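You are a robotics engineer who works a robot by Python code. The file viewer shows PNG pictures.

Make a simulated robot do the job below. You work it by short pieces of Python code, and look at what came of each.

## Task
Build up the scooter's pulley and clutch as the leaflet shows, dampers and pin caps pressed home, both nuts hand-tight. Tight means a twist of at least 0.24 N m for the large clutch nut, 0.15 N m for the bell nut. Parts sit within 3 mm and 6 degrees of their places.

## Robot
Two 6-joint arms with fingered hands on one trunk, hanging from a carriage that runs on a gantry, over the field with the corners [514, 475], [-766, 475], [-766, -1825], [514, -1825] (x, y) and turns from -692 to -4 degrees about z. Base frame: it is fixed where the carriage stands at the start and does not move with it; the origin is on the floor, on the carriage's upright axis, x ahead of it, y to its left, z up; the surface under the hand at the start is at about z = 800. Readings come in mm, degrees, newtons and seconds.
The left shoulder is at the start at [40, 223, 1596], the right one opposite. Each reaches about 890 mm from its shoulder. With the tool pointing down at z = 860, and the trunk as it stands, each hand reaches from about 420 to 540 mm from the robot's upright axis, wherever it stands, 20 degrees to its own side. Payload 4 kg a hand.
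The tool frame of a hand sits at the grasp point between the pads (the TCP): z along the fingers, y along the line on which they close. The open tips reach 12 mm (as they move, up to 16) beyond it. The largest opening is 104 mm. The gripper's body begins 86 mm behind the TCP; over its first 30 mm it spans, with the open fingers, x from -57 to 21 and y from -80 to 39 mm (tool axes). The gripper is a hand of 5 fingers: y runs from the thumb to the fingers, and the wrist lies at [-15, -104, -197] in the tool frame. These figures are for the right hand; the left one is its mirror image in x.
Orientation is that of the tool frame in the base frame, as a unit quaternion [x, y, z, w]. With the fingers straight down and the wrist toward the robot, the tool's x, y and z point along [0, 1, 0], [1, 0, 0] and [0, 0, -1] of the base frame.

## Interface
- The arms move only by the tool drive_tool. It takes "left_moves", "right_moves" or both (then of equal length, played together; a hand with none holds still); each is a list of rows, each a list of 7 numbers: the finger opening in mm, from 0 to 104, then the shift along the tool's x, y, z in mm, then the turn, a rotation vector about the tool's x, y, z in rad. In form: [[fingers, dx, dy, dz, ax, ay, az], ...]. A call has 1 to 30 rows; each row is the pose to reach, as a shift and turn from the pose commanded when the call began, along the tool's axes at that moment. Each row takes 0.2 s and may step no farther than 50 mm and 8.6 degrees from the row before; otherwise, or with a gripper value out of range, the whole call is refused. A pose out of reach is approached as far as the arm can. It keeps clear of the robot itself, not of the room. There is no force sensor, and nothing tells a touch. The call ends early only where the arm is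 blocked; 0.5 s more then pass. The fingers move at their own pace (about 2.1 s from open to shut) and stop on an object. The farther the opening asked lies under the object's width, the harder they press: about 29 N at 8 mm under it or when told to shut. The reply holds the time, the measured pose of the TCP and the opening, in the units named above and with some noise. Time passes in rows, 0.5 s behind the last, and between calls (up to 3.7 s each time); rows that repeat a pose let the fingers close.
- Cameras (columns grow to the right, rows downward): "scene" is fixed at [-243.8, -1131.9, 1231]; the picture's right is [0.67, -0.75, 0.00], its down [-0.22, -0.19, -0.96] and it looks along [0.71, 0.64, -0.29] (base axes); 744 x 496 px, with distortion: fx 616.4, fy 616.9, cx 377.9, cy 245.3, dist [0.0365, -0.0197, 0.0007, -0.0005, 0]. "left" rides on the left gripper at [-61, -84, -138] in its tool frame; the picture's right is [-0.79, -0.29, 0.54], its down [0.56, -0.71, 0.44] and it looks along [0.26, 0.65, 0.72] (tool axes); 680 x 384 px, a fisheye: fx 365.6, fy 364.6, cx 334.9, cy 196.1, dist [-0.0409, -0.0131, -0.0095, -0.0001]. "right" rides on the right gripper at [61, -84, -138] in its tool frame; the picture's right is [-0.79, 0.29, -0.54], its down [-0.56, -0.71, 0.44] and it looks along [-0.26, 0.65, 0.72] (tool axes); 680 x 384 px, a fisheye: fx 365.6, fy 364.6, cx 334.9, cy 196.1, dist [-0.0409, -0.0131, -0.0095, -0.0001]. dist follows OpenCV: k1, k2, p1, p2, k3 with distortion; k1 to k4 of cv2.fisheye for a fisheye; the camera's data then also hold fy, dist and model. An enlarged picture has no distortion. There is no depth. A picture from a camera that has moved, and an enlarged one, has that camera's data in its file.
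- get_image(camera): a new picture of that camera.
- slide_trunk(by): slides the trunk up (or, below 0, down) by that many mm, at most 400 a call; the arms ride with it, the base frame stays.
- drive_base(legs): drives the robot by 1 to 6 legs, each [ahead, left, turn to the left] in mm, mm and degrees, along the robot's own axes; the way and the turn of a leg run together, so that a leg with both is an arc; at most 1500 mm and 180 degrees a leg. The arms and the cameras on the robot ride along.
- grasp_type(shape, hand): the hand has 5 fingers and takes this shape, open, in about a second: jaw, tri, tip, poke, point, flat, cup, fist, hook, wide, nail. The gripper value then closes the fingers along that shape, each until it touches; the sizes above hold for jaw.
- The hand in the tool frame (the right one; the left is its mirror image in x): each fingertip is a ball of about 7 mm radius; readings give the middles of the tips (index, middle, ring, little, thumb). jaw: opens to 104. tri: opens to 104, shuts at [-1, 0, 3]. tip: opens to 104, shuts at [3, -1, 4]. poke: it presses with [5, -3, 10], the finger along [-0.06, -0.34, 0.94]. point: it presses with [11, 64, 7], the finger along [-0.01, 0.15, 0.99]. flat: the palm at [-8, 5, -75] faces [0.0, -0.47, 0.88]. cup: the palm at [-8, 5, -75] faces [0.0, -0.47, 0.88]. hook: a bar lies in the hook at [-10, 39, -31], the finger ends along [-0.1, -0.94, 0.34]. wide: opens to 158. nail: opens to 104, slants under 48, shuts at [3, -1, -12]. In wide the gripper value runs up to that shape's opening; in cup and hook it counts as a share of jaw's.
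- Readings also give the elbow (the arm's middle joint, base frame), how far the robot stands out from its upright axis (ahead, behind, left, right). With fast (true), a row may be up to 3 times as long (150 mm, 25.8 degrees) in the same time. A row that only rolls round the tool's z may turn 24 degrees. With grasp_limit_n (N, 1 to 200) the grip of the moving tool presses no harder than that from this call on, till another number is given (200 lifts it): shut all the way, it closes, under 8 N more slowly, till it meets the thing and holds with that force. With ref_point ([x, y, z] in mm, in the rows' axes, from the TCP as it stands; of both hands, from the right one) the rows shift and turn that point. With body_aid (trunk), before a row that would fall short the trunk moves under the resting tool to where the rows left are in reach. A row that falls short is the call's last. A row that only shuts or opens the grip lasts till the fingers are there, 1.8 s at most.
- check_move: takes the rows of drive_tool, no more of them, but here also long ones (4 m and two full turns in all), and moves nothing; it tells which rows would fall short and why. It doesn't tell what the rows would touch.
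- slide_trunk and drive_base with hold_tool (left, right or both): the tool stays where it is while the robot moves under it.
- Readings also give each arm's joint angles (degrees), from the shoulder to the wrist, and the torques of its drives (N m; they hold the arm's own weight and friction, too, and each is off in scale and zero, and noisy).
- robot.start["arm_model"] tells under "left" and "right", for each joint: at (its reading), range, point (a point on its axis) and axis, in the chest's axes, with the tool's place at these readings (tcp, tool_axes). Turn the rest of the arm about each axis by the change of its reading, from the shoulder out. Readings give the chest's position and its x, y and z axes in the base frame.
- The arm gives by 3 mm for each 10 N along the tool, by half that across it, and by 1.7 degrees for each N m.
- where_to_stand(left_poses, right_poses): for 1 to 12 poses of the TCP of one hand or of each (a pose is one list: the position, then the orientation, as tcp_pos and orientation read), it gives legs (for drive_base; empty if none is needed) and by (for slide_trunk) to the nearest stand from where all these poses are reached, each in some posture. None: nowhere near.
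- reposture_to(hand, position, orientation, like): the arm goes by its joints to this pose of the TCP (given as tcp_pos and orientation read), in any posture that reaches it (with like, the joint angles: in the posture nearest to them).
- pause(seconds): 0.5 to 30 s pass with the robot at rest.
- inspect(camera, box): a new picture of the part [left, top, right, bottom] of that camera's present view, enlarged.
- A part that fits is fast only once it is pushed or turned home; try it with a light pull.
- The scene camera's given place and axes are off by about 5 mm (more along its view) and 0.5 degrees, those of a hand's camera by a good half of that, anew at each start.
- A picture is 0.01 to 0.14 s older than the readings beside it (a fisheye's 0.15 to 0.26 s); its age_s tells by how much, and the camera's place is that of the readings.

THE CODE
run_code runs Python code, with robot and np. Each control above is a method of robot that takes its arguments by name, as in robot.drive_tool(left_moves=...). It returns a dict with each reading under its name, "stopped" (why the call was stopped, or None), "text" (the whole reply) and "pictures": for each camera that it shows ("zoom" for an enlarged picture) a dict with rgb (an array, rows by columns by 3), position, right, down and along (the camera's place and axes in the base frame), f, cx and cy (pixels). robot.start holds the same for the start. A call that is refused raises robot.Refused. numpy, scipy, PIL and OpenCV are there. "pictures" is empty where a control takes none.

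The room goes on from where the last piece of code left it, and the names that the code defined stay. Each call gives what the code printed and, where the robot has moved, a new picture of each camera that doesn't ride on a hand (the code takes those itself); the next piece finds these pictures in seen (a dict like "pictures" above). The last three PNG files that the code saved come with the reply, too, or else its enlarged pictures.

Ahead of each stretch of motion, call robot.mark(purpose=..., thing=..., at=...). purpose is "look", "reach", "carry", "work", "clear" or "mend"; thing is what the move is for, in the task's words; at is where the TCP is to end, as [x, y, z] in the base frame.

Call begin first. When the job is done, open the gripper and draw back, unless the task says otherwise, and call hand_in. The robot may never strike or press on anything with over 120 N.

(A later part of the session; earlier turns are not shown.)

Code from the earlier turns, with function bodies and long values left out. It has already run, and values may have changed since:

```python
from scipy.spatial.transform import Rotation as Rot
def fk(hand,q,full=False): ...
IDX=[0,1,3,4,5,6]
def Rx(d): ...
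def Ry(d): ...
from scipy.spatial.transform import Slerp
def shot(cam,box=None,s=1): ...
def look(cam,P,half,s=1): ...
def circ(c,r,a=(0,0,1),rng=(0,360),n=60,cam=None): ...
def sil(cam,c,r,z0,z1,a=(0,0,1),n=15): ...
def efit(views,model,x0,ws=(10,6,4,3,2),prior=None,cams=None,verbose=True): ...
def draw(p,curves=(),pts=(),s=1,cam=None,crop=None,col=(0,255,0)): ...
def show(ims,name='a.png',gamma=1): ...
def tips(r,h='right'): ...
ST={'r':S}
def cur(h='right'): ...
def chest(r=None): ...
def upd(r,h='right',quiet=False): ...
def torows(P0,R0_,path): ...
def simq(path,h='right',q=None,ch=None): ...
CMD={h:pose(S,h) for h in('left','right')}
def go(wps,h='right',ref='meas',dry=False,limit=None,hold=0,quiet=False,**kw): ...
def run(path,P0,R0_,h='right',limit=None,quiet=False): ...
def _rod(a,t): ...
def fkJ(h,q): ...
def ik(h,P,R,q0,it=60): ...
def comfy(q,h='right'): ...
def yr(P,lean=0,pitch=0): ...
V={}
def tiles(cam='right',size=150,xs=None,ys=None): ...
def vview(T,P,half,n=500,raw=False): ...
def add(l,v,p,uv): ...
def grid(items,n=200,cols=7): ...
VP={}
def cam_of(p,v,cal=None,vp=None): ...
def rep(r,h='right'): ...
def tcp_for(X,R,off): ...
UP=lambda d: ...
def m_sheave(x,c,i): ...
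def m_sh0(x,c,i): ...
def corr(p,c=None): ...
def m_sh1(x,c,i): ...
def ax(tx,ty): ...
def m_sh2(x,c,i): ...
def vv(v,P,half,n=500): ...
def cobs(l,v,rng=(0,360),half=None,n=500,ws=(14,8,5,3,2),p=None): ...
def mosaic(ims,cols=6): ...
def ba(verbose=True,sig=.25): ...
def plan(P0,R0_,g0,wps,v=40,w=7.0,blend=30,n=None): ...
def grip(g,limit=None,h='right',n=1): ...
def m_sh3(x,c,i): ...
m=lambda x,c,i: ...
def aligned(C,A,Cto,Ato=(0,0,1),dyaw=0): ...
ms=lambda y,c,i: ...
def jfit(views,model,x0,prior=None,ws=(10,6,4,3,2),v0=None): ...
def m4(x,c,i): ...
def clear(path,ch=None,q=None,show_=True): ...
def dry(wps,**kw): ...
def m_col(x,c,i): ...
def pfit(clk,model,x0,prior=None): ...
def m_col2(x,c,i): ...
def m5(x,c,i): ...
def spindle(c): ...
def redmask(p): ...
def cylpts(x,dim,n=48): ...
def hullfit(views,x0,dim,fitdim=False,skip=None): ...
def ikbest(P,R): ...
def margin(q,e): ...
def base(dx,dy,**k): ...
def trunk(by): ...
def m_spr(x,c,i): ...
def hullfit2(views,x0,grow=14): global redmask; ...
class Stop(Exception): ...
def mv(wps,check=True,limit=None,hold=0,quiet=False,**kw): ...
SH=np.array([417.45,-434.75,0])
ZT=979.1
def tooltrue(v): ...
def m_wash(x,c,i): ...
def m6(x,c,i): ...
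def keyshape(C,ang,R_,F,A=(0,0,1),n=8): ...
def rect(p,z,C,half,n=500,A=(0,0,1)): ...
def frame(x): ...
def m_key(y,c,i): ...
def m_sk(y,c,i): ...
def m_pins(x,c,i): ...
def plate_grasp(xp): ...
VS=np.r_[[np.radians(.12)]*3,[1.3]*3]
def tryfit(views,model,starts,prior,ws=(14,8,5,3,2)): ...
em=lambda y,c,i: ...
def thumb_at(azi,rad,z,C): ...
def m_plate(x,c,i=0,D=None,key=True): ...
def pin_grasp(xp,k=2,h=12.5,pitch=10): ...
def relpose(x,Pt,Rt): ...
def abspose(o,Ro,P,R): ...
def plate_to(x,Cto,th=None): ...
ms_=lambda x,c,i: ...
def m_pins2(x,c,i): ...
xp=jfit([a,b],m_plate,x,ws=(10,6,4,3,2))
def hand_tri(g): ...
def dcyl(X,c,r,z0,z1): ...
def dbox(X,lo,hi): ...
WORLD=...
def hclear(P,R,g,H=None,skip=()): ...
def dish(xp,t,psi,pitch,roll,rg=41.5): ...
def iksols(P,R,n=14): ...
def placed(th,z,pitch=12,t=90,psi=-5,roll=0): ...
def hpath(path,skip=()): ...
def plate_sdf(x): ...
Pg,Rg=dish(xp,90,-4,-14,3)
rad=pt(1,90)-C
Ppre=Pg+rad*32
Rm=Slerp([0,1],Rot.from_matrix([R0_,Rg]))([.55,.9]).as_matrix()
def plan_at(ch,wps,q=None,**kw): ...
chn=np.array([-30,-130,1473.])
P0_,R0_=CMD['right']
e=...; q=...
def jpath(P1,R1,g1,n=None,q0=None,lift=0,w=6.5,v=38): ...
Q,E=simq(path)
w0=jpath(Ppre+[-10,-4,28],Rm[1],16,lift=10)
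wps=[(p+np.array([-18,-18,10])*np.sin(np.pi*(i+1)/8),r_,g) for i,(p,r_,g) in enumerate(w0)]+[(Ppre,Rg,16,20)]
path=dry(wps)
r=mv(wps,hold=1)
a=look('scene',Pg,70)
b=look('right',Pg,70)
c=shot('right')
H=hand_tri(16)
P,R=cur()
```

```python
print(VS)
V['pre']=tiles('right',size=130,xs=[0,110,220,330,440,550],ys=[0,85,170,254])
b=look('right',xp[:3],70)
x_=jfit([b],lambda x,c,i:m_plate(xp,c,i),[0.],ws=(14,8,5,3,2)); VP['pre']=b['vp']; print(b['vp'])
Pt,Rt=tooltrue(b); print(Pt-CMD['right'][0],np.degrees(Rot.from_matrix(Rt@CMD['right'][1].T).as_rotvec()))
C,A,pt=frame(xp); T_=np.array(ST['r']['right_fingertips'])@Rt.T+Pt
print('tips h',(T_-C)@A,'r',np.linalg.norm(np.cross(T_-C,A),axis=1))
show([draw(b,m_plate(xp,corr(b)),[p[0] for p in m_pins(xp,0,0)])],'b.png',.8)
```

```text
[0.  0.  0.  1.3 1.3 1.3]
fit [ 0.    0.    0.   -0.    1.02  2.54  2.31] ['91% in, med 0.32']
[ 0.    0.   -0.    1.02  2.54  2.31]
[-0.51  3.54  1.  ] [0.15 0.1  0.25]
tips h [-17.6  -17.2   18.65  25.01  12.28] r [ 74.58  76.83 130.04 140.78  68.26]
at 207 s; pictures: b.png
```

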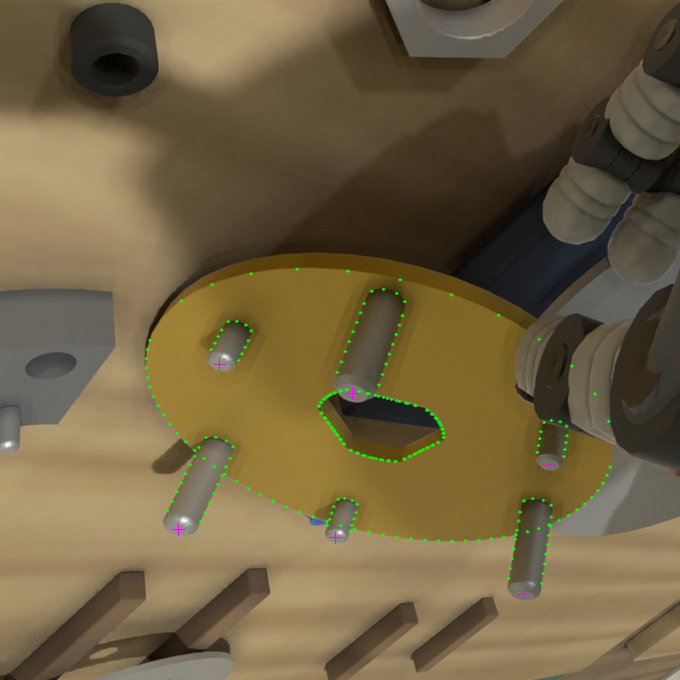

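```python
dcor=np.array([0.5,-3.2,-1.0])+A*.5
robot.mark(purpose='reach',thing='drive plate',at=[float(v) for v in Pg+dcor])
r=mv([(Ppre+dcor-rad*6,Rg,16,8),(Pg+dcor,Rg,16,10)],blend=4)
b0=look('right',xp[:3],70)
x1=efit([b0],m_plate,xp,prior=[3,3,3,2,2,3],ws=(12,8,5,3,2)) 
show([draw(b0,m_plate(x1,corr(b0)),tips(r)[[0,1,4]])],'b.png',.8)
print(x1-xp)
```

```text
t=208.6  [ 427.6 -534.3  855. ] ypr [145.39 -51.67  49.26] | -cmd [-1.71  0.46  0.05] [0.11 0.15 0.2 ] w 14.4 q [  4  29   0  67  71 -64 150] cz 1471.5
fit [ 470.21 -524.72  847.66   20.19  -26.55   95.52] ['73% in, med 0.42']
[ 0.55 -3.24  0.21 -0.38  0.59 -0.34]
at 209 s; pictures: scene, b.png
```

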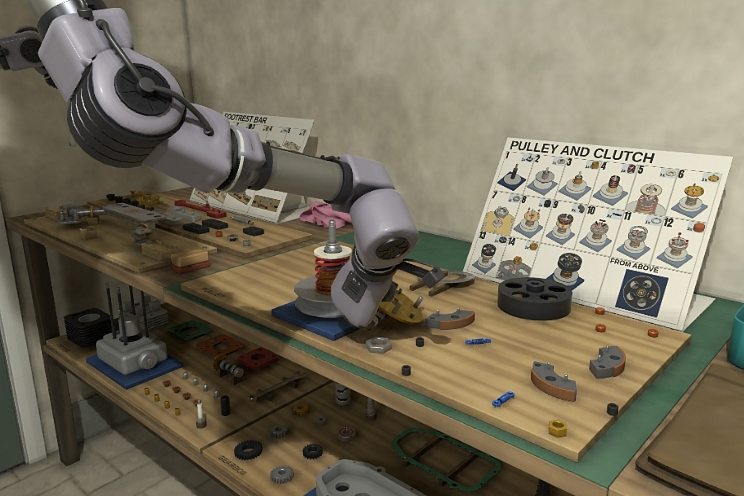

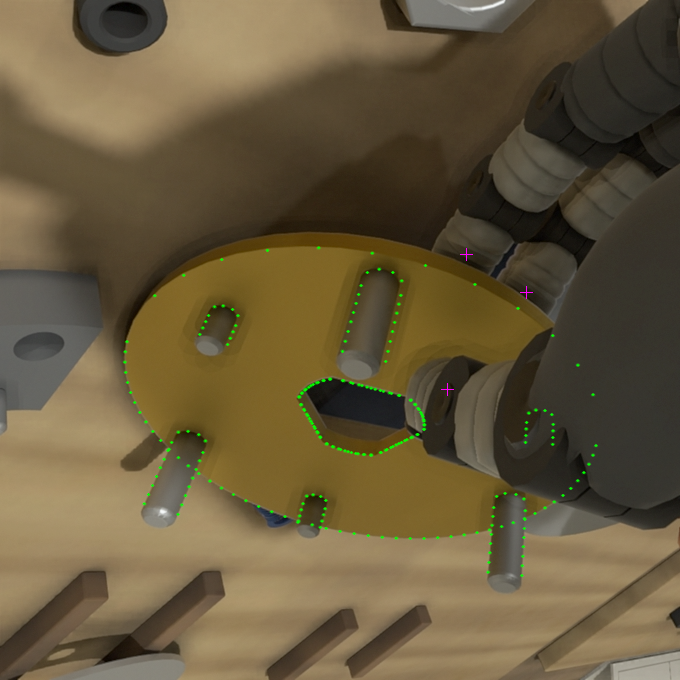

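```python
xr=x1.copy()
r=grip(0,limit=200,n=3)
b0=look('right',xp[:3],70)
x2=tryfit([b0],m_plate,[xr,xr+[0,0,-2,6,0,0],xr+[0,0,2,-4,0,0]],prior=[4,4,4,6,6,4]) 
show([draw(b0,m_plate(x2,corr(b0)),tips(r)[[0,1,4]])],'b.png',.8)
print(x2-xr, b0['vp'])
```

```text
t=210.1  [ 427.7 -534.1  854.9] ypr [145.48 -51.75  49.36] | -cmd [-1.61  0.66 -0.05] [0.1  0.03 0.35] w 0.0 q [  4  29   0  67  71 -64 150] cz 1471.5
   tips [[6.7, 5.1, 3.6], [-10.2, 7.2, 4.6]] [-0.9, -6.6, 1.6]
fit [ 469.8  -525.71  847.4    22.07  -25.92   94.21   -0.     -0.     -0.     -0.      0.      0.  ] ['88% in, med 0.32']
[-0.41 -0.99 -0.26  1.89  0.63 -1.32] [-0. -0. -0. -0.  0.  0.]
at 210 s; pictures: scene, b.png
```

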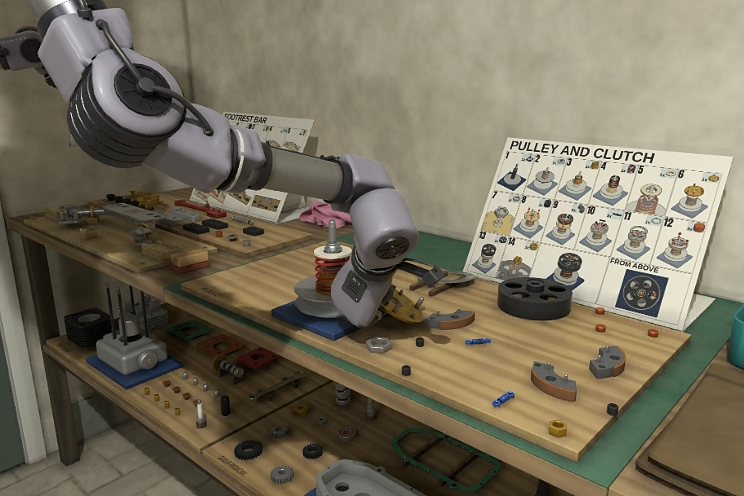

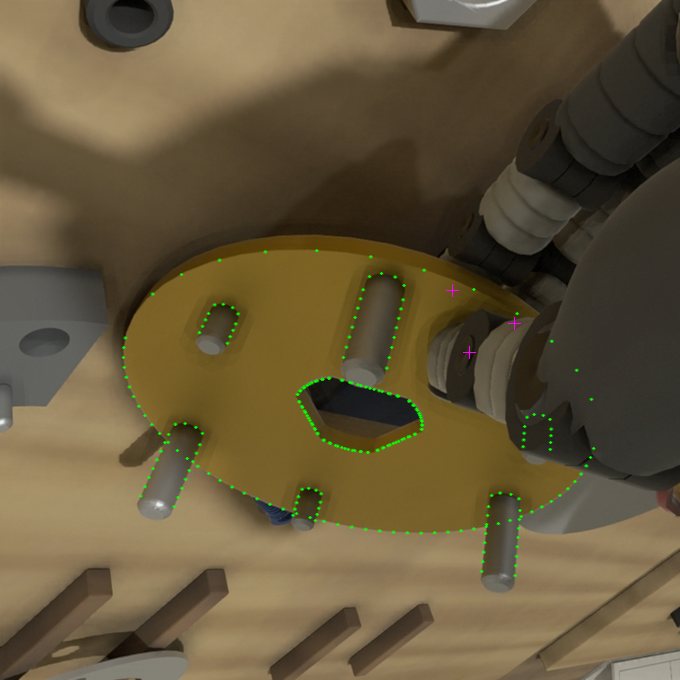

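```python
WORLD.pop('plate',None)
def hand_tri2(g): 
    H=hand_tri(g); return H
xl=np.r_[470,-526,892,0,0,xp[5]]
Pl,Rl=dish(xl,90,-4,8,0); Pl=Pl+dcor
P0_,R0_=CMD['right']; print(P0_,Pl,np.degrees(Rot.from_matrix(Rl@R0_.T).as_rotvec()))
sl=Slerp([0,1],Rot.from_matrix([R0_,Rl]))
o,Ro=relpose(x2,*cur())
def rim(x):
    C,A,pt=frame(x); return np.array([pt(55,t,-4) for t in range(0,360,6)])
for s in np.linspace(0,1,7):
    P=P0_+(Pl-P0_)*s; R=sl(s).as_matrix()
    for sag in(0,1):
        Rs=Rx(-22*min(1,s*2)*sag)
        x=abspose(Rs@o,Rs@Ro,P-dcor,R); X=rim(x)
        print(round(s,2),sag,x.round(1),{k:float(round(WORLD[k](X).min(),1)) for k in('board','sheaves','spring','shoe1')},end=' ')
        print(hpath([(P-dcor,R,2)]) if sag else '')
```

```text
[ 429.31 -534.76  854.95] [ 428.08 -534.88  889.22] [-23.47 -39.47  -8.84]
0.0 0 [ 470.8 -523.2  848.    21.9  -25.9   93.9] {'board': 0.5, 'sheaves': 0.2, 'spring': 22.8, 'shoe1': 3.8} 
0.0 1 [ 470.8 -523.2  848.    21.9  -25.9   93.9] {'board': 0.5, 'sheaves': 0.2, 'spring': 22.8, 'shoe1': 3.8} {'board': 14.0, 'mat': 27.1, 'base': 11.0, 'sheaves': 8.9, 'nut': 11.2}
0.17 0 [ 471.4 -524.7  858.1   13.5  -21.    95.1] {'board': 16.4, 'sheaves': 6.7, 'spring': 21.9, 'shoe1': -0.9} 
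0.17 1 [ 470.3 -522.5  853.1   21.7  -19.3   95.9] {'board': 8.7, 'sheaves': 0.6, 'spring': 20.2, 'shoe1': 2.3} {'board': 15.0, 'mat': 28.1, 'base': 11.8, 'sheaves': 9.0, 'nut': 12.1}
0.33 0 [ 471.5 -525.9  868.4    6.1  -16.5   95.7] {'board': 32.3, 'sheaves': 10.4, 'spring': 21.1, 'shoe1': 9.4} 
0.33 1 [ 469.9 -522.3  858.    21.5  -13.2   97.4] {'board': 16.1, 'sheaves': -0.7, 'spring': 18.4, 'shoe1': 0.6} {'board': 16.2, 'mat': 29.3, 'base': 11.3, 'sheaves': 9.4, 'nut': 13.0}
0.5 0 [ 470.9 -526.8  878.7   -1.   -12.4   95.9] {'board': 47.1, 'sheaves': 12.9, 'spring': 20.6, 'shoe1': 24.3} 
0.5 1 [ 469.5 -522.6  862.7   21.6   -7.4   98.1] {'board': 22.5, 'sheaves': -1.7, 'spring': 17.4, 'shoe1': 3.2} {'board': 17.8, 'base': 11.4, 'sheaves': 9.7, 'nut': 14.1}
0.67 0 [ 469.9 -527.3  889.    -7.8   -8.3   95.6] {'board': 58.3, 'sheaves': 15.6, 'spring': 20.3, 'shoe1': 38.5} 
0.67 1 [ 470.4 -524.2  872.7   14.1   -3.7   97.3] {'board': 39.2, 'sheaves': 4.9, 'spring': 18.2, 'shoe1': 18.2} {'board': 18.2, 'base': 12.2, 'sheaves': 7.4, 'nut': 15.6}
0.83 0 [ 468.3 -527.5  899.2  -14.7   -4.2   94.8] {'board': 65.0, 'sheaves': 18.5, 'spring': 20.2, 'shoe1': 51.9} 
0.83 1 [ 470.8 -525.6  882.9    7.2    0.    96. ] {'board': 55.9, 'sheaves': 12.3, 'spring': 19.2, 'shoe1': 34.9} {'board': 19.0, 'base': 13.8, 'sheaves': 5.1, 'nut': 16.3}
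1.0 0 [ 466.2 -527.4  909.2  -22.     0.1   93.5] {'board': 69.7, 'sheaves': 21.5, 'spring': 20.3, 'shoe1': 64.4} 
1.0 1 [ 470.6 -526.6  893.2    0.7    3.8   94.3] {'board': 69.4, 'sheaves': 19.1, 'spring': 20.5, 'shoe1': 52.1} {'board': 20.4, 'base': 12.7, 'sheaves': 2.6, 'nut': 16.8}
at 210 s; pictures: none, as the robot has not moved
```

```python
Pl=Pl+[2,-4,6]
robot.mark(purpose='mend',thing='drive plate',at=[float(v) for v in Pl])
Pm=P0_+(Pl-P0_)*.6+UP(2); Rm6=sl(.6).as_matrix()
r=mv([(P0_+[0,0,7],sl(.12).as_matrix(),0,4),(Pm,Rm6,0,5)],w=3.5,blend=3)
print(r['right_fingertips'])
def held(o,Ro,sags=(0,-8,-16,-24),yaws=(0,),prior=[4,4,4,6,6,5],half=70):
    P,R=cur(); b=look('right',P+R@o,half)
    st=[abspose(Rx(s)@Ry(y)@o,Rx(s)@Ry(y)@Ro,P,R) for s in sags for y in yaws]
    x=tryfit([b],m_plate,st,prior=prior); o2,Ro2=relpose(x,P,R)
    print('rel',o2,'rot',np.degrees(Rot.from_matrix(Ro2@Ro.T).as_rotvec())); return x,o2,Ro2,b
x3,o3,Ro3,b0=held(o,Ro,yaws=(-8,0,8))
show([draw(b0,m_plate(x3,corr(b0)),tips(r)[[0,1,4]])],'b.png',.8); show(look('scene',x3[:3],80),'a.png')
```

```text
t=212.6  [ 430.4 -536.9  879.7] ypr [128.32 -64.46  75.99] | -cmd [ 0.63  0.33 -1.41] [0.27 0.42 0.24] w 0.0 q [-11  27   0  82  67 -33 144] cz 1471.5
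[[6.1, 5.1, 5.1], [-10.4, 4.5, 3.0], [-26.9, -3.4, -64.7], [-43.1, -7.5, -70.2], [-0.3, -6.5, 3.2]]
fit [ 470.03 -529.98  874.63   22.68   -7.71   96.73    0.     -0.     -0.     -0.01    0.      0.02] ['34% in, med 0.68']
rel [ 2.61  0.28 40.46] rot [-25.85   0.53   3.19]
at 213 s; pictures: scene, b.png, a.png
```

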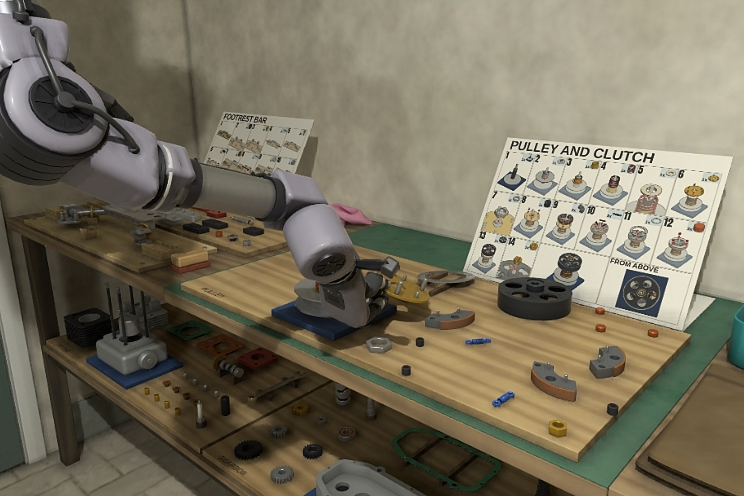

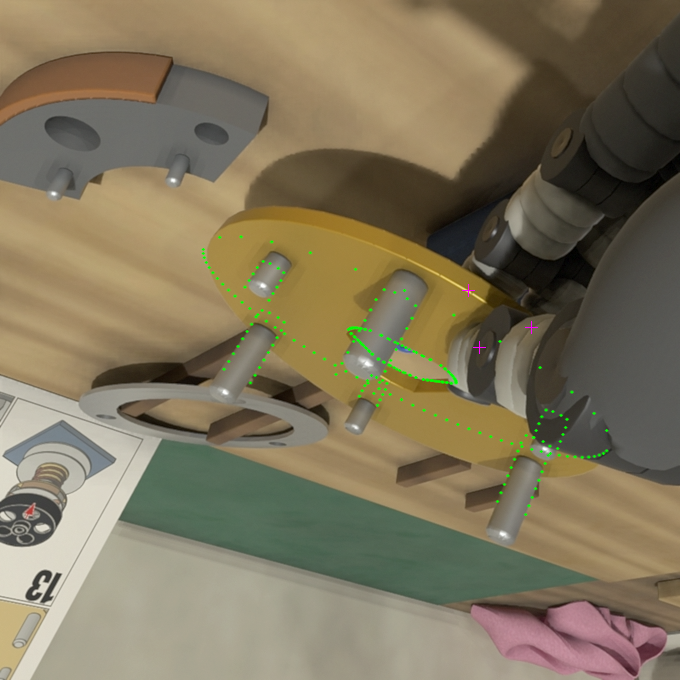

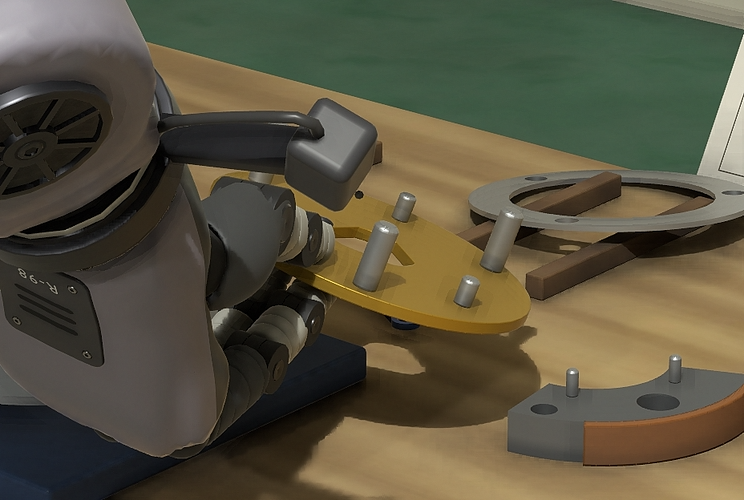

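```python
a0=look('scene',x3[:3],80); b0['vp']=np.zeros(6)
clk=[(0,b0,1,(362,362)),(0,b0,2,(223,390)),(0,b0,0,(501,535)),(0,b0,4,(261,287)),(0,b0,5,(354,427)),(0,b0,3,(541,451))]
x3=pfit([(i,v,k,np.array(u,float)) for i,v,k,u in clk],m_pins,x3)
x3=efit([b0],m_plate,x3,ws=(6,4,3,2)); o3,Ro3=relpose(x3,*cur()); print(o,o3,np.degrees(Rot.from_matrix(Ro3@Ro.T).as_rotvec()))
xs=pfit([(0,a0,k,np.array(u,float)) for k,u in((1,(386,226)),(2,(513,213)),(4,(469,279)),(5,(407,195)))],m_pins,x3,prior=[3,3,3,1,1,1])
x3w=jfit([a0,b0],m_plate,xs,ws=(8,5,3,2)); print(b0['vp'])
show([draw(b0,m_plate(x3w,corr(b0)))],'b.png',.8); show(draw(a0,m_plate(x3w,corr(a0))),'a.png')
C,A,pt=frame(x3); T_=tips(ST['r']); print('tips h',(T_-C)@A,'r',np.linalg.norm(np.cross(T_-C,A),axis=1))
```

```text
pfit [ 470.89 -529.15  874.77   16.59  -14.28   94.86] rms 1.1
fit [ 470.88 -529.74  875.95   16.38  -13.8    94.8 ] ['76% in, med 0.38']
[  2.62 -13.8   41.25] [ 2.27 -1.08 41.21] [-18.93   0.36   7.46]
pfit [ 470.08 -528.74  876.07   16.48  -14.01   94.4 ] rms 0.7
fit [ 470.58 -528.94  876.24   16.45  -13.66   94.75    0.     -0.     -0.      0.82    0.63    0.11] ['67% in, med 0.24', '77% in, med 0.40']
[ 0.   -0.   -0.    0.82  0.63  0.11]
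tips h [ -9.82 -10.53 -11.16  -8.75   1.06] r [ 35.5   39.25 109.31 120.14  38.46]
at 213 s; pictures: b.png, a.png
```

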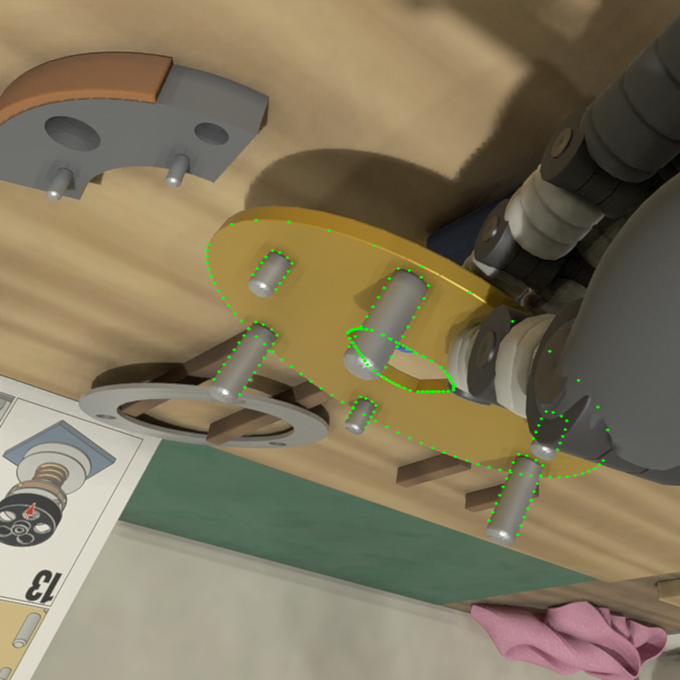

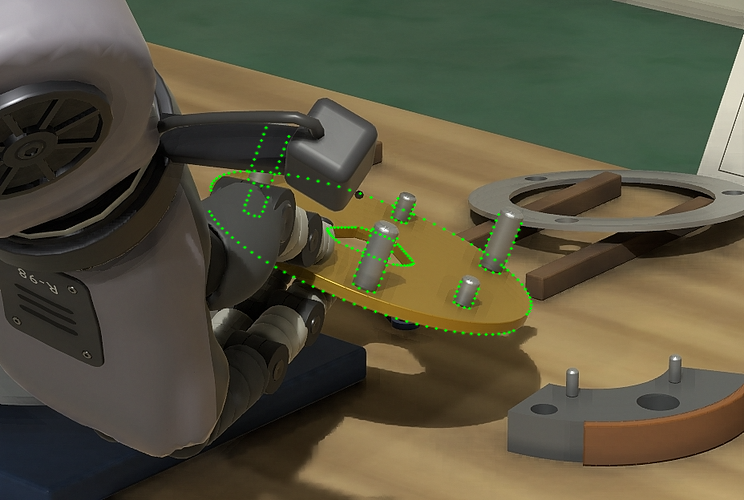

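```python
r=upd(robot.pause(seconds=2)); print(r['right_fingertips'])
x4,o4,Ro4,b0=held(o3,Ro3,sags=(0,-3,3))
P,R=CMD['right']
Ph,Rh=plate_to(x4,SH+UP(992),th=156.17); print(Ph,np.degrees(Rot.from_matrix(Rh@R.T).as_rotvec()))
P1,R1=plate_to(x4,[470,-533,925],th=106); P2,R2=plate_to(x4,[462,-517,990],th=128); P3,R3=plate_to(x4,[SH[0]+8,SH[1]-16,1000],th=150)
wps=[(P1,R1,0,14),(P2,R2,0,16),(P3,R3,0,16),(Ph,Rh,0,10)]
path=dry(wps,w=4.5,blend=20); print(hpath(path)); Q,E=simq(path); print(Q[:,IDX].round().astype(int))
oc,Roc=relpose(x4,*CMD['right'])
print([round(float(min(WORLD[k](rim(abspose(oc,Roc,P,R))).min() for k in('sheaves','spring','spindle','thread'))),1) for P,R,g in path])
```

```text
t=214.6  [ 430.1 -536.8  880. ] ypr [127.   -65.9   76.33] | -cmd [ 0.33  0.43 -1.11] [ 0.22 -0.06  0.31] w 0.0 q [-11  27   0  82  68 -33 143] cz 1471.5
[[6.1, 5.1, 5.1], [-10.4, 4.5, 3.0], [-26.9, -3.4, -64.7], [-43.1, -7.5, -70.2], [-0.3, -6.5, 3.2]]
fit [ 470.17 -529.86  875.96   15.63  -13.44   94.7    -0.     -0.      0.     -0.      0.     -0.  ] ['78% in, med 0.37']
rel [ 2.57 -0.47 40.79] rot [ 0.14  0.33 -0.3 ]
[ 403.25 -473.43  988.1 ] [ -3.89 -20.34  59.12]
19 rows; ik err 0.0 q [-13.  28.  74.  69. -76.  81.] [  1.  45.  82. 109. -25. 140.] step 9.0 {'spindle': (25, 'tip'), 'sleeve': (39, 'tip'), 'hub': (38, 16), 'disc': (9, 18), 'table': (23, 13)}
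every row is in reach
{'board': 26.4, 'base': 23.4, 'sheaves': 14.0, 'spring': 29.9, 'spindle': 25.4, 'nut': 19.6}
[[-11  28  82  69 -32 140]
 [-12  29  82  73 -30 134]
 [-12  30  82  78 -28 127]
 [-13  31  82  83 -26 119]
 [-13  32  82  90 -25 110]
 [-13  34  82  96 -27 103]
 [-13  37  82 100 -31 100]
 [-12  40  82 104 -35  98]
 [-11  42  81 106 -39  95]
 [-10  44  81 108 -44  93]
 [ -9  45  80 109 -48  92]
 [ -8  45  80 109 -53  90]
 [ -7  44  79 108 -57  88]
 [ -5  44  79 107 -62  87]
 [ -4  43  78 106 -66  85]
 [ -2  42  77 104 -70  84]
 [  0  40  75 102 -74  82]
 [  1  39  74 101 -76  81]
 [  1  39  74 101 -76  81]]
[21.1, 24.4, 24.5, 24.8, 24.5, 23.3, 23.3, 29.3, 37.2, 33.3, 25.1, 15.8, 11.5, 14.4, 24.2, 35.3, 45.2, 49.3, 49.8]
at 215 s; pictures: scene, 712_zoom.png
```

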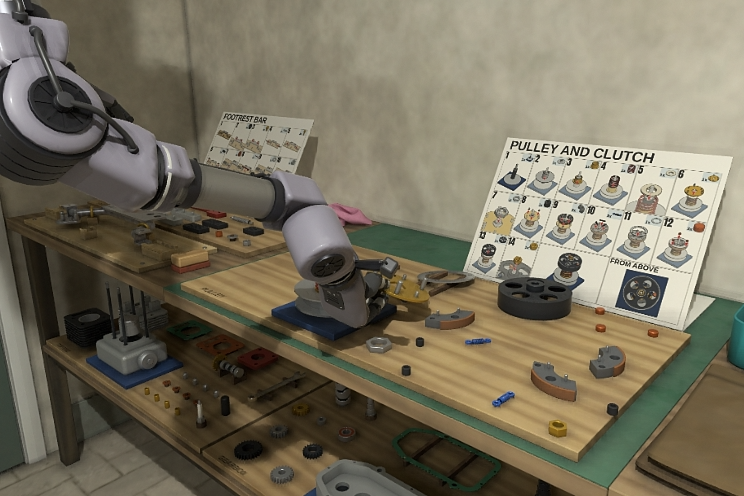

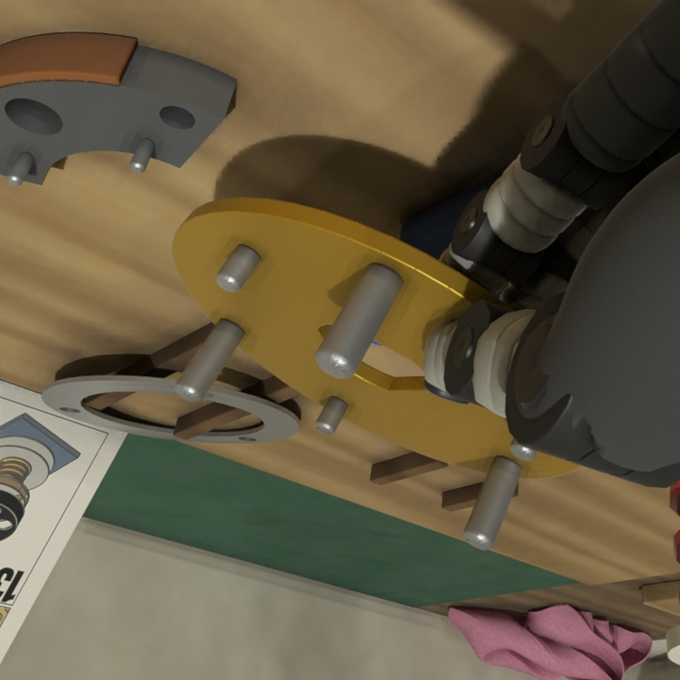

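```python
P2,R2=plate_to(x4,[462,-519,998],th=128); P3,R3=plate_to(x4,[SH[0]+8,SH[1]-16,1003],th=150)
wps=[(P1,R1,0,14),(P2,R2,0,16),(P3,R3,0,16),(Ph,Rh,0,10)]
robot.mark(purpose='carry',thing='drive plate',at=[float(v) for v in Ph])
r=mv(wps,w=4.5,blend=20,hold=1); print(r['right_fingertips'])
x5,o5,Ro5,b0=held(o4,Ro4,sags=(0,-3,3,-6))
a0=look('scene',SH+UP(965),70)
show([draw(b0,m_plate(x5,corr(b0))+spindle(0))],'b.png',.8); show(draw(a0,m_plate(x5,corr(a0))+spindle(0)),'a.png')
```

```text
t=219.1  [ 402.2 -471.7  988. ] ypr [ 43.54 150.83  83.12] | -cmd [-1.05  1.73 -0.1 ] [-0.    0.28 -0.05] w 0.0 q [  1  39   0  74 100 -76  81] cz 1471.5
[[6.9, 4.5, 4.5], [-10.4, 4.5, 3.0], [-26.9, -3.4, -64.7], [-43.1, -7.5, -70.2], [-1.1, -7.9, 2.8]]
fit [ 418.   -431.77  991.09   -1.5     2.49  156.15   -0.     -0.      0.     -0.     -0.     -0.01] ['74% in, med 0.35']
rel [ 3.26  1.6  42.9 ] rot [-1.8  -0.78 -2.23]
at 219 s; pictures: scene, b.png, a.png
```

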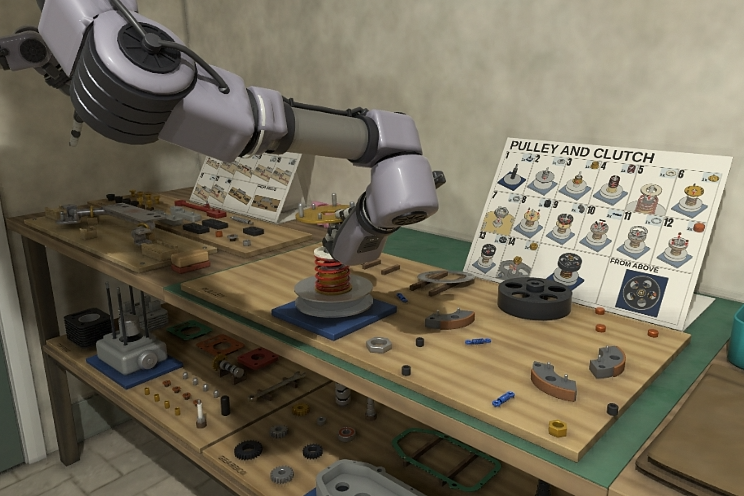

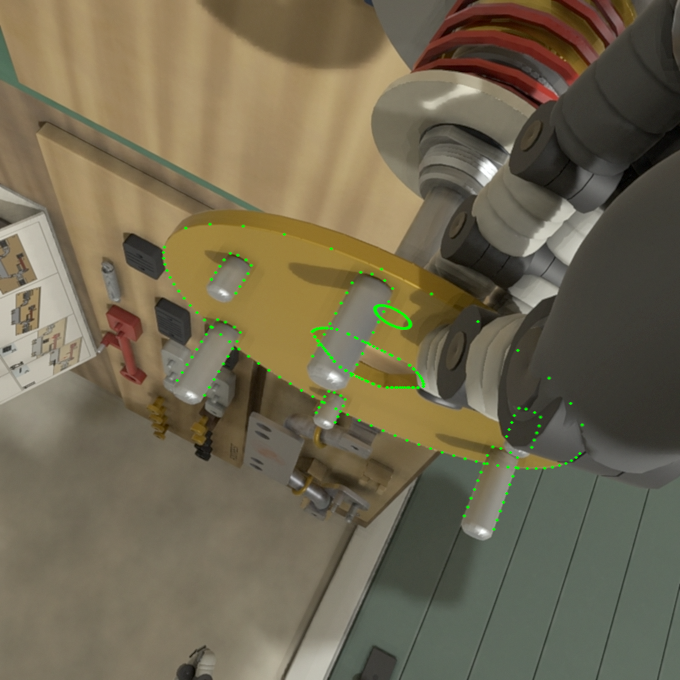

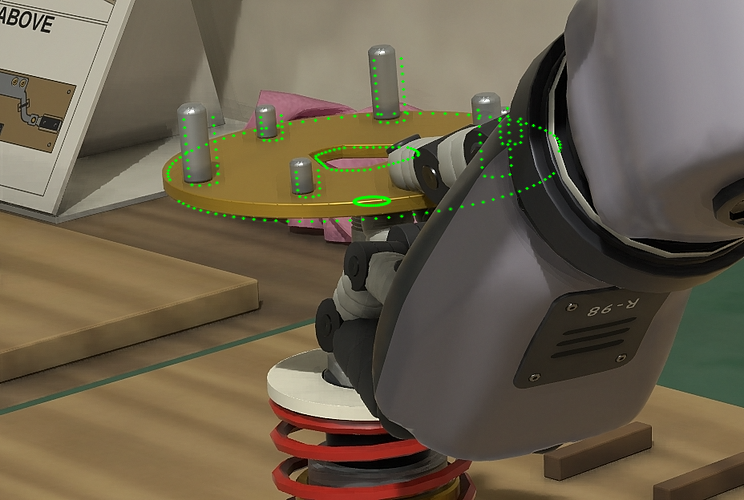

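```python
def lm_hub(c):
    if c['cam']=='scene': return []
    return [circ(SH+UP(928),31,rng=(0,360),n=50)]
def m_pl_lm(x,c,i): return m_plate(x,c,i)+lm_hub(c)
b0=look('right',SH+UP(960),75)
b0['vp']=np.zeros(6)
x5w=jfit([a0,b0],m_pl_lm,x5+[-1,1,1.5,0,0,0],ws=(12,8,5,3,2))
print(x5w-np.r_[SH[:2],992,0,0,156.17])
show([draw(b0,m_pl_lm(x5w,corr(b0),0)+sil(corr(b0),SH,6,945,970)+[circ(SH+UP(939.5),12),circ(SH+UP(932.5),12)]+keyshape(SH+UP(932.5),30.2,14.4,12.1))],'b.png',.8); show(draw(a0,m_plate(x5w,corr(a0))+[circ(SH+UP(928),31)]),'a.png')
```

```text
fit [ 416.62 -430.9   991.87   -1.45    2.62  156.13    0.      0.      0.      0.66    1.59    0.11] ['73% in, med 0.30', '72% in, med 0.37']
[-0.83  3.85 -0.13 -1.45  2.62 -0.04]
at 219 s; pictures: b.png, a.png
```

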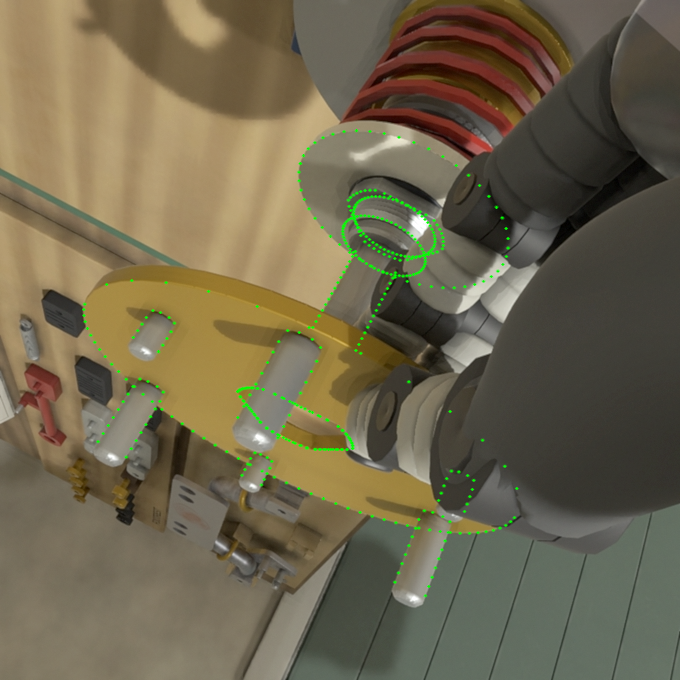

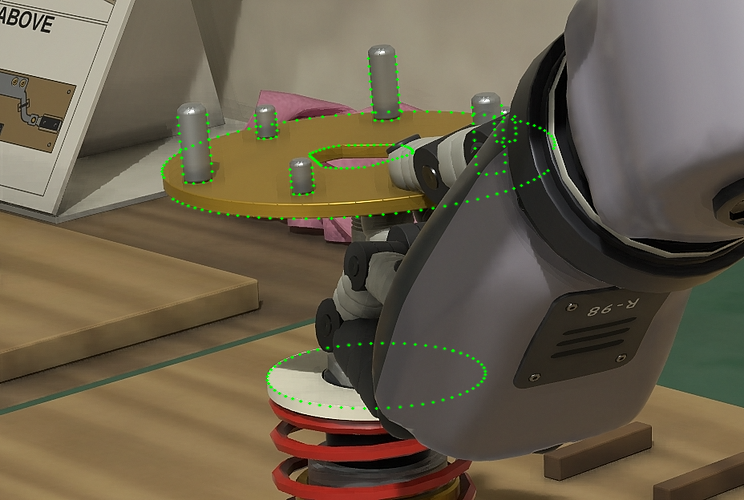

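```python
Pa,Ra=plate_to(x5w,SH+UP(990),th=156.17); Pb=Pa+UP(-40)
print(hpath([(Pa+UP(-57.5),Ra,2)]),hpath([(Pa+UP(-57.5),Ra,16)]))
robot.mark(purpose='carry',thing='drive plate',at=[float(v) for v in Pb])
r=mv([(Pa,Ra,0,3),(Pb,Ra,0,9)],w=2,blend=2); print(r['right_fingertips'])
def meas_plate(x0):
    a0=look('scene',x0[:3],65); b0=look('right',x0[:3],70); b0['vp']=np.zeros(6)
    def mm(x,c,i): return m_plate(x,c,i)+([] if c['cam']=='scene' else sil(c,SH,6,max(x0[2]+12,948),968)+spindle(c))
    P,R=cur(); xh=efit([b0],m_plate,abspose(o5,Ro5,P,R),ws=(8,5,3,2))
    d=x0[:3]-xh[:3]
    x=jfit([a0,b0],mm,np.r_[x0[:3],xh[3:]],ws=(10,8,5,3,2),v0=np.r_[0,0,0,d])
    show([draw(b0,mm(x,corr(b0),0))],'b.png',.8); show(draw(a0,mm(x,corr(a0),0)),'a.png')
    print('off',x-np.r_[SH[:2],932.5,0,0,156.17],'rel',relpose(xh,P,R)[0]); return x
x6=meas_plate(np.r_[SH[:2],950,0,0,156.17])
```

```text
{'sheaves': 9.8, 'spring': 3.4, 'thread': 19.4, 'spindle': 28.4} {'sheaves': 5.6, 'spring': 2.5, 'thread': 19.4, 'spindle': 28.2}
t=221.2  [ 401.5 -476.5  943.9] ypr [ 63.53 170.98  81.48] | -cmd [-2.46  0.57 -0.73] [ 0.27  0.04 -0.05] w 0.0 q [ 10  34   0  56  98 -82  71] cz 1471.5
[[6.9, 4.5, 4.5], [-10.4, 4.2, 4.5], [-26.9, -3.4, -64.7], [-43.1, -7.5, -70.2], [-0.3, -7.7, 2.8]]
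fit [ 417.78 -432.93  947.85   -0.24   -0.82  156.01] ['37% in, med 0.53']
fit [ 418.36 -435.98  950.74    0.51   -0.28  154.49   -0.     -0.      0.     -1.42   -1.15    2.33] ['72% in, med 0.39', '28% in, med 0.79']
off [ 0.91 -1.23 18.24  0.51 -0.28 -1.68] rel [ 2.48  2.95 46.52]
at 221 s; pictures: scene, b.png, a.png
```

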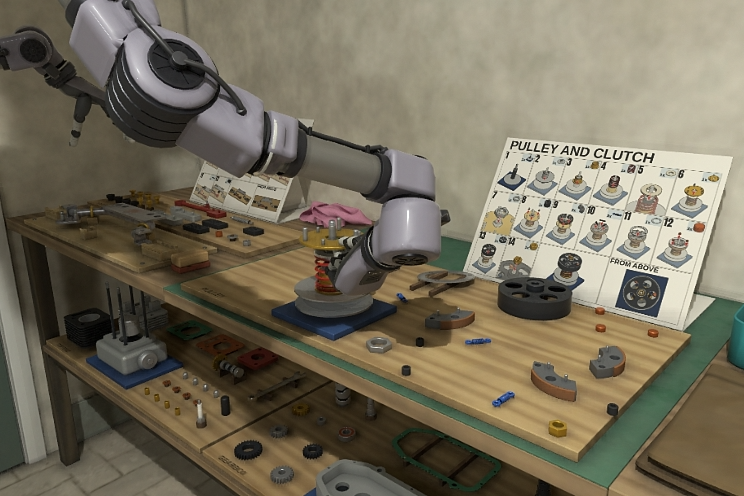

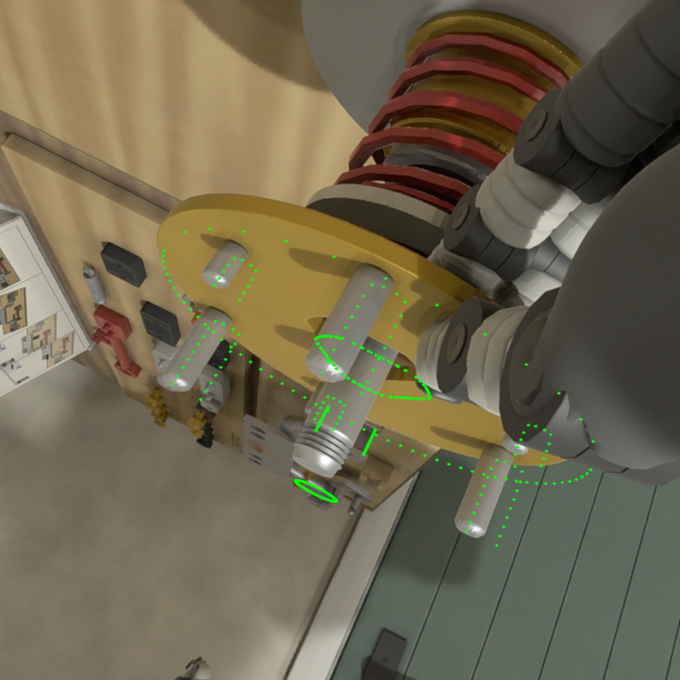

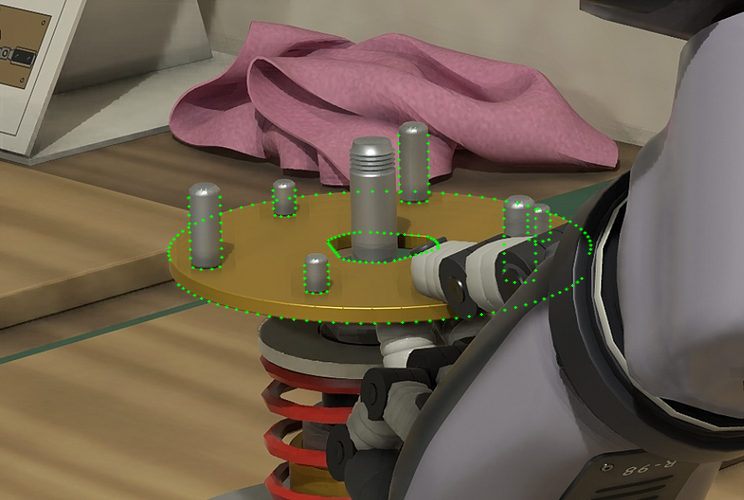

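```python
a0=look('scene',SH+UP(950),65); b0=look('right',SH+UP(950),70); b0['vp']=np.zeros(6)
show(b0,'c.png',.8)
clk=[(1,(324,367)),(2,(174,384)),(0,(471,531)),(4,(215,277)),(3,(516,447))]
xh=pfit([(0,b0,k,np.array(u,float)) for k,u in clk],m_pins,x6,prior=[10,10,10,3,3,3])
xh=efit([b0],m_plate,xh,ws=(6,4,3,2)); print(relpose(xh,*cur())[0])
def mm(x,c,i): return m_plate(x,c,i)+([] if c['cam']=='scene' else sil(c,SH,6,955,968)+spindle(c))
xsn=efit([a0],m_plate,x6,ws=(4,3,2))
x6=jfit([a0,b0],mm,xsn,ws=(6,4,3,2),v0=np.r_[0,0,0,xsn[:3]-xh[:3]])
print('off',x6-np.r_[SH[:2],932.5,0,0,156.17])
show([draw(b0,mm(x6,corr(b0),0))],'b.png',.8); show(draw(a0,mm(x6,corr(a0),0)+spindle(0)),'a.png')
```

```text
pfit [ 419.86 -438.88  948.92    0.72   -0.77  154.93] rms 0.4
fit [ 420.14 -437.44  949.13    0.59   -0.39  154.61] ['69% in, med 0.30']
[ 6.11  1.24 43.15]
fit [ 419.94 -434.31  950.09    0.46   -0.26  154.45] ['76% in, med 0.35']
fit [ 419.09 -435.19  950.39    0.54   -0.31  154.51    0.     -0.      0.      0.01    2.69    1.38] ['75% in, med 0.40', '63% in, med 0.44']
off [ 1.64 -0.44 17.89  0.54 -0.31 -1.66]
at 221 s; pictures: c.png, b.png, a.png
```

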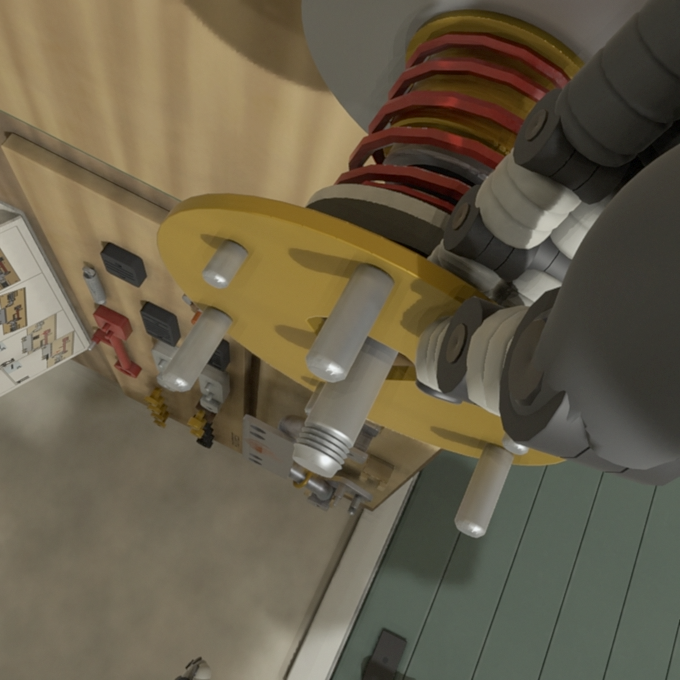

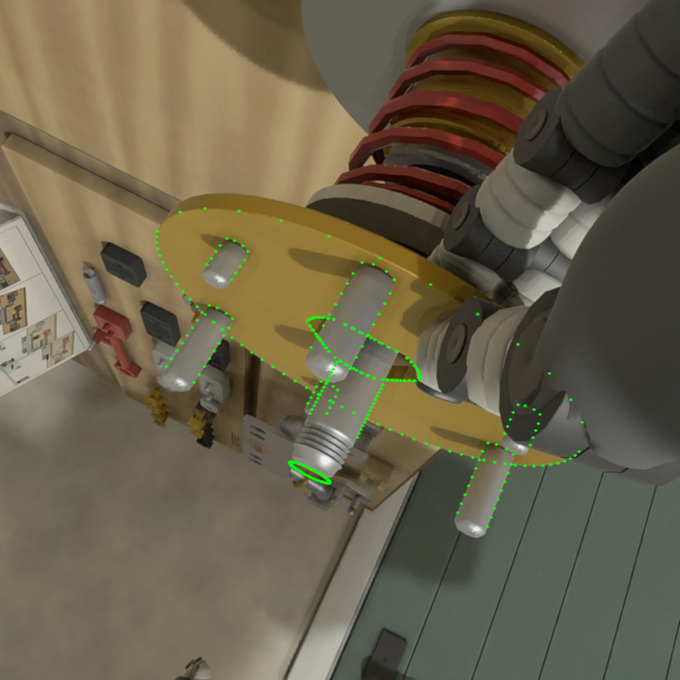

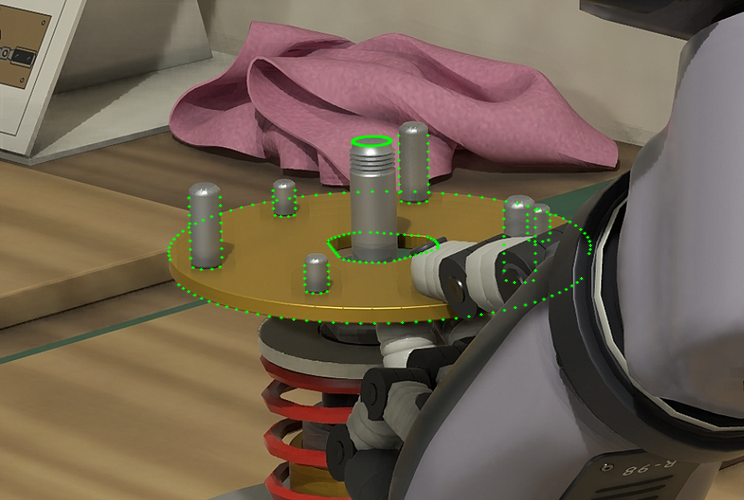

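```python
b1=look('right',SH+UP(962),28); b2=look('right',SH+UP(950),70)
b1['position']=b2['position']; 
print(b1['right'],b2['right'])
b1=vview([b2],SH+UP(962),28,680)
xh=efit([b2],m_plate,xh,ws=(8,5,3,2))
d=xh[:3]-x6[:3]
def m_sp(x,c,i): 
    c0=np.array([x[0],x[1],0]); return sil(c,c0,6,957+x[2],969+x[2])+sil(c,c0,6,948+x[2],956+x[2])[1:]
xs_=efit([b1],m_sp,np.r_[SH[:2]+d[:2],d[2]],prior=[3,1,.1],ws=(14,8,5,3))
print('plate - spindle',xh[:2]-xs_[:2], 'cam',corr(b1)['position'])
show([draw(b1,m_sp(xs_,corr(b1),0)+m_plate(xh,corr(b1))+[circ([xs_[0],xs_[1],ZT+xs_[2]],4.87)])],'b.png',.8)
```

```text
[-0.89 -0.24 -0.38] [-0.89 -0.24 -0.38]
fit [ 420.13 -437.44  949.13    0.59   -0.38  154.61] ['70% in, med 0.30']
fit [ 418.55 -437.26   -1.27] ['35% in, med 0.31']
plate - spindle [ 1.58 -0.18] cam [ 417.09 -635.54 1009.09]
at 221 s; pictures: b.png
```

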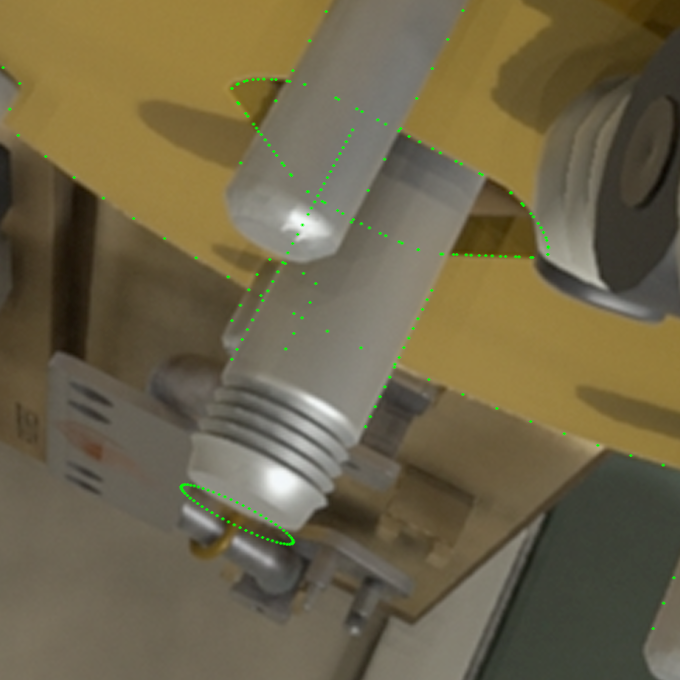

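```python
x6[:2]=SH[:2]+[1.55,-.45]
Pa,Ra=plate_to(x6,SH+UP(949),th=156.17); Pb=Pa+UP(-16.5)
robot.mark(purpose='carry',thing='drive plate',at=[float(v) for v in Pb])
r=mv([(Pa,Ra,0,1.2),(Pa+UP(-3),Ra,0,2),(Pb,Ra,0,2.5)],w=1,blend=1); print(r['right_fingertips'])
a0=look('scene',SH+UP(935),65); b0=look('right',SH+UP(940),70); b0['vp']=np.zeros(6)
x7=tryfit([a0],m_plate,[np.r_[SH[:2],z,0,0,156.17] for z in(932.5,934.5,936.5,940,943)],prior=[1,1,5,4,4,3])
print('off',x7-np.r_[SH[:2],932.5,0,0,156.17])
show(b0,'b.png',.8); show(draw(a0,m_plate(x7,corr(a0))+spindle(0)),'a.png')
```

```text
t=223.6  [ 402.3 -475.4  927.5] ypr [ 60.37 166.02  81.7 ] | -cmd [-1.38  1.67  0.68] [0.04 0.05 0.05] w 0.0 q [ 14  32   0  46  94 -84  65] cz 1471.5
[[6.9, 4.5, 4.5], [-10.4, 4.2, 4.5], [-26.9, -3.4, -64.7], [-43.1, -7.5, -70.2], [-0.3, -7.7, 2.8]]
fit [ 417.46 -434.37  933.19    0.03    0.21  156.14    0.      0.      0.      0.      0.      0.  ] ['67% in, med 0.35']
off [ 0.01  0.38  0.69  0.03  0.21 -0.03]
at 224 s; pictures: scene, b.png, a.png
```

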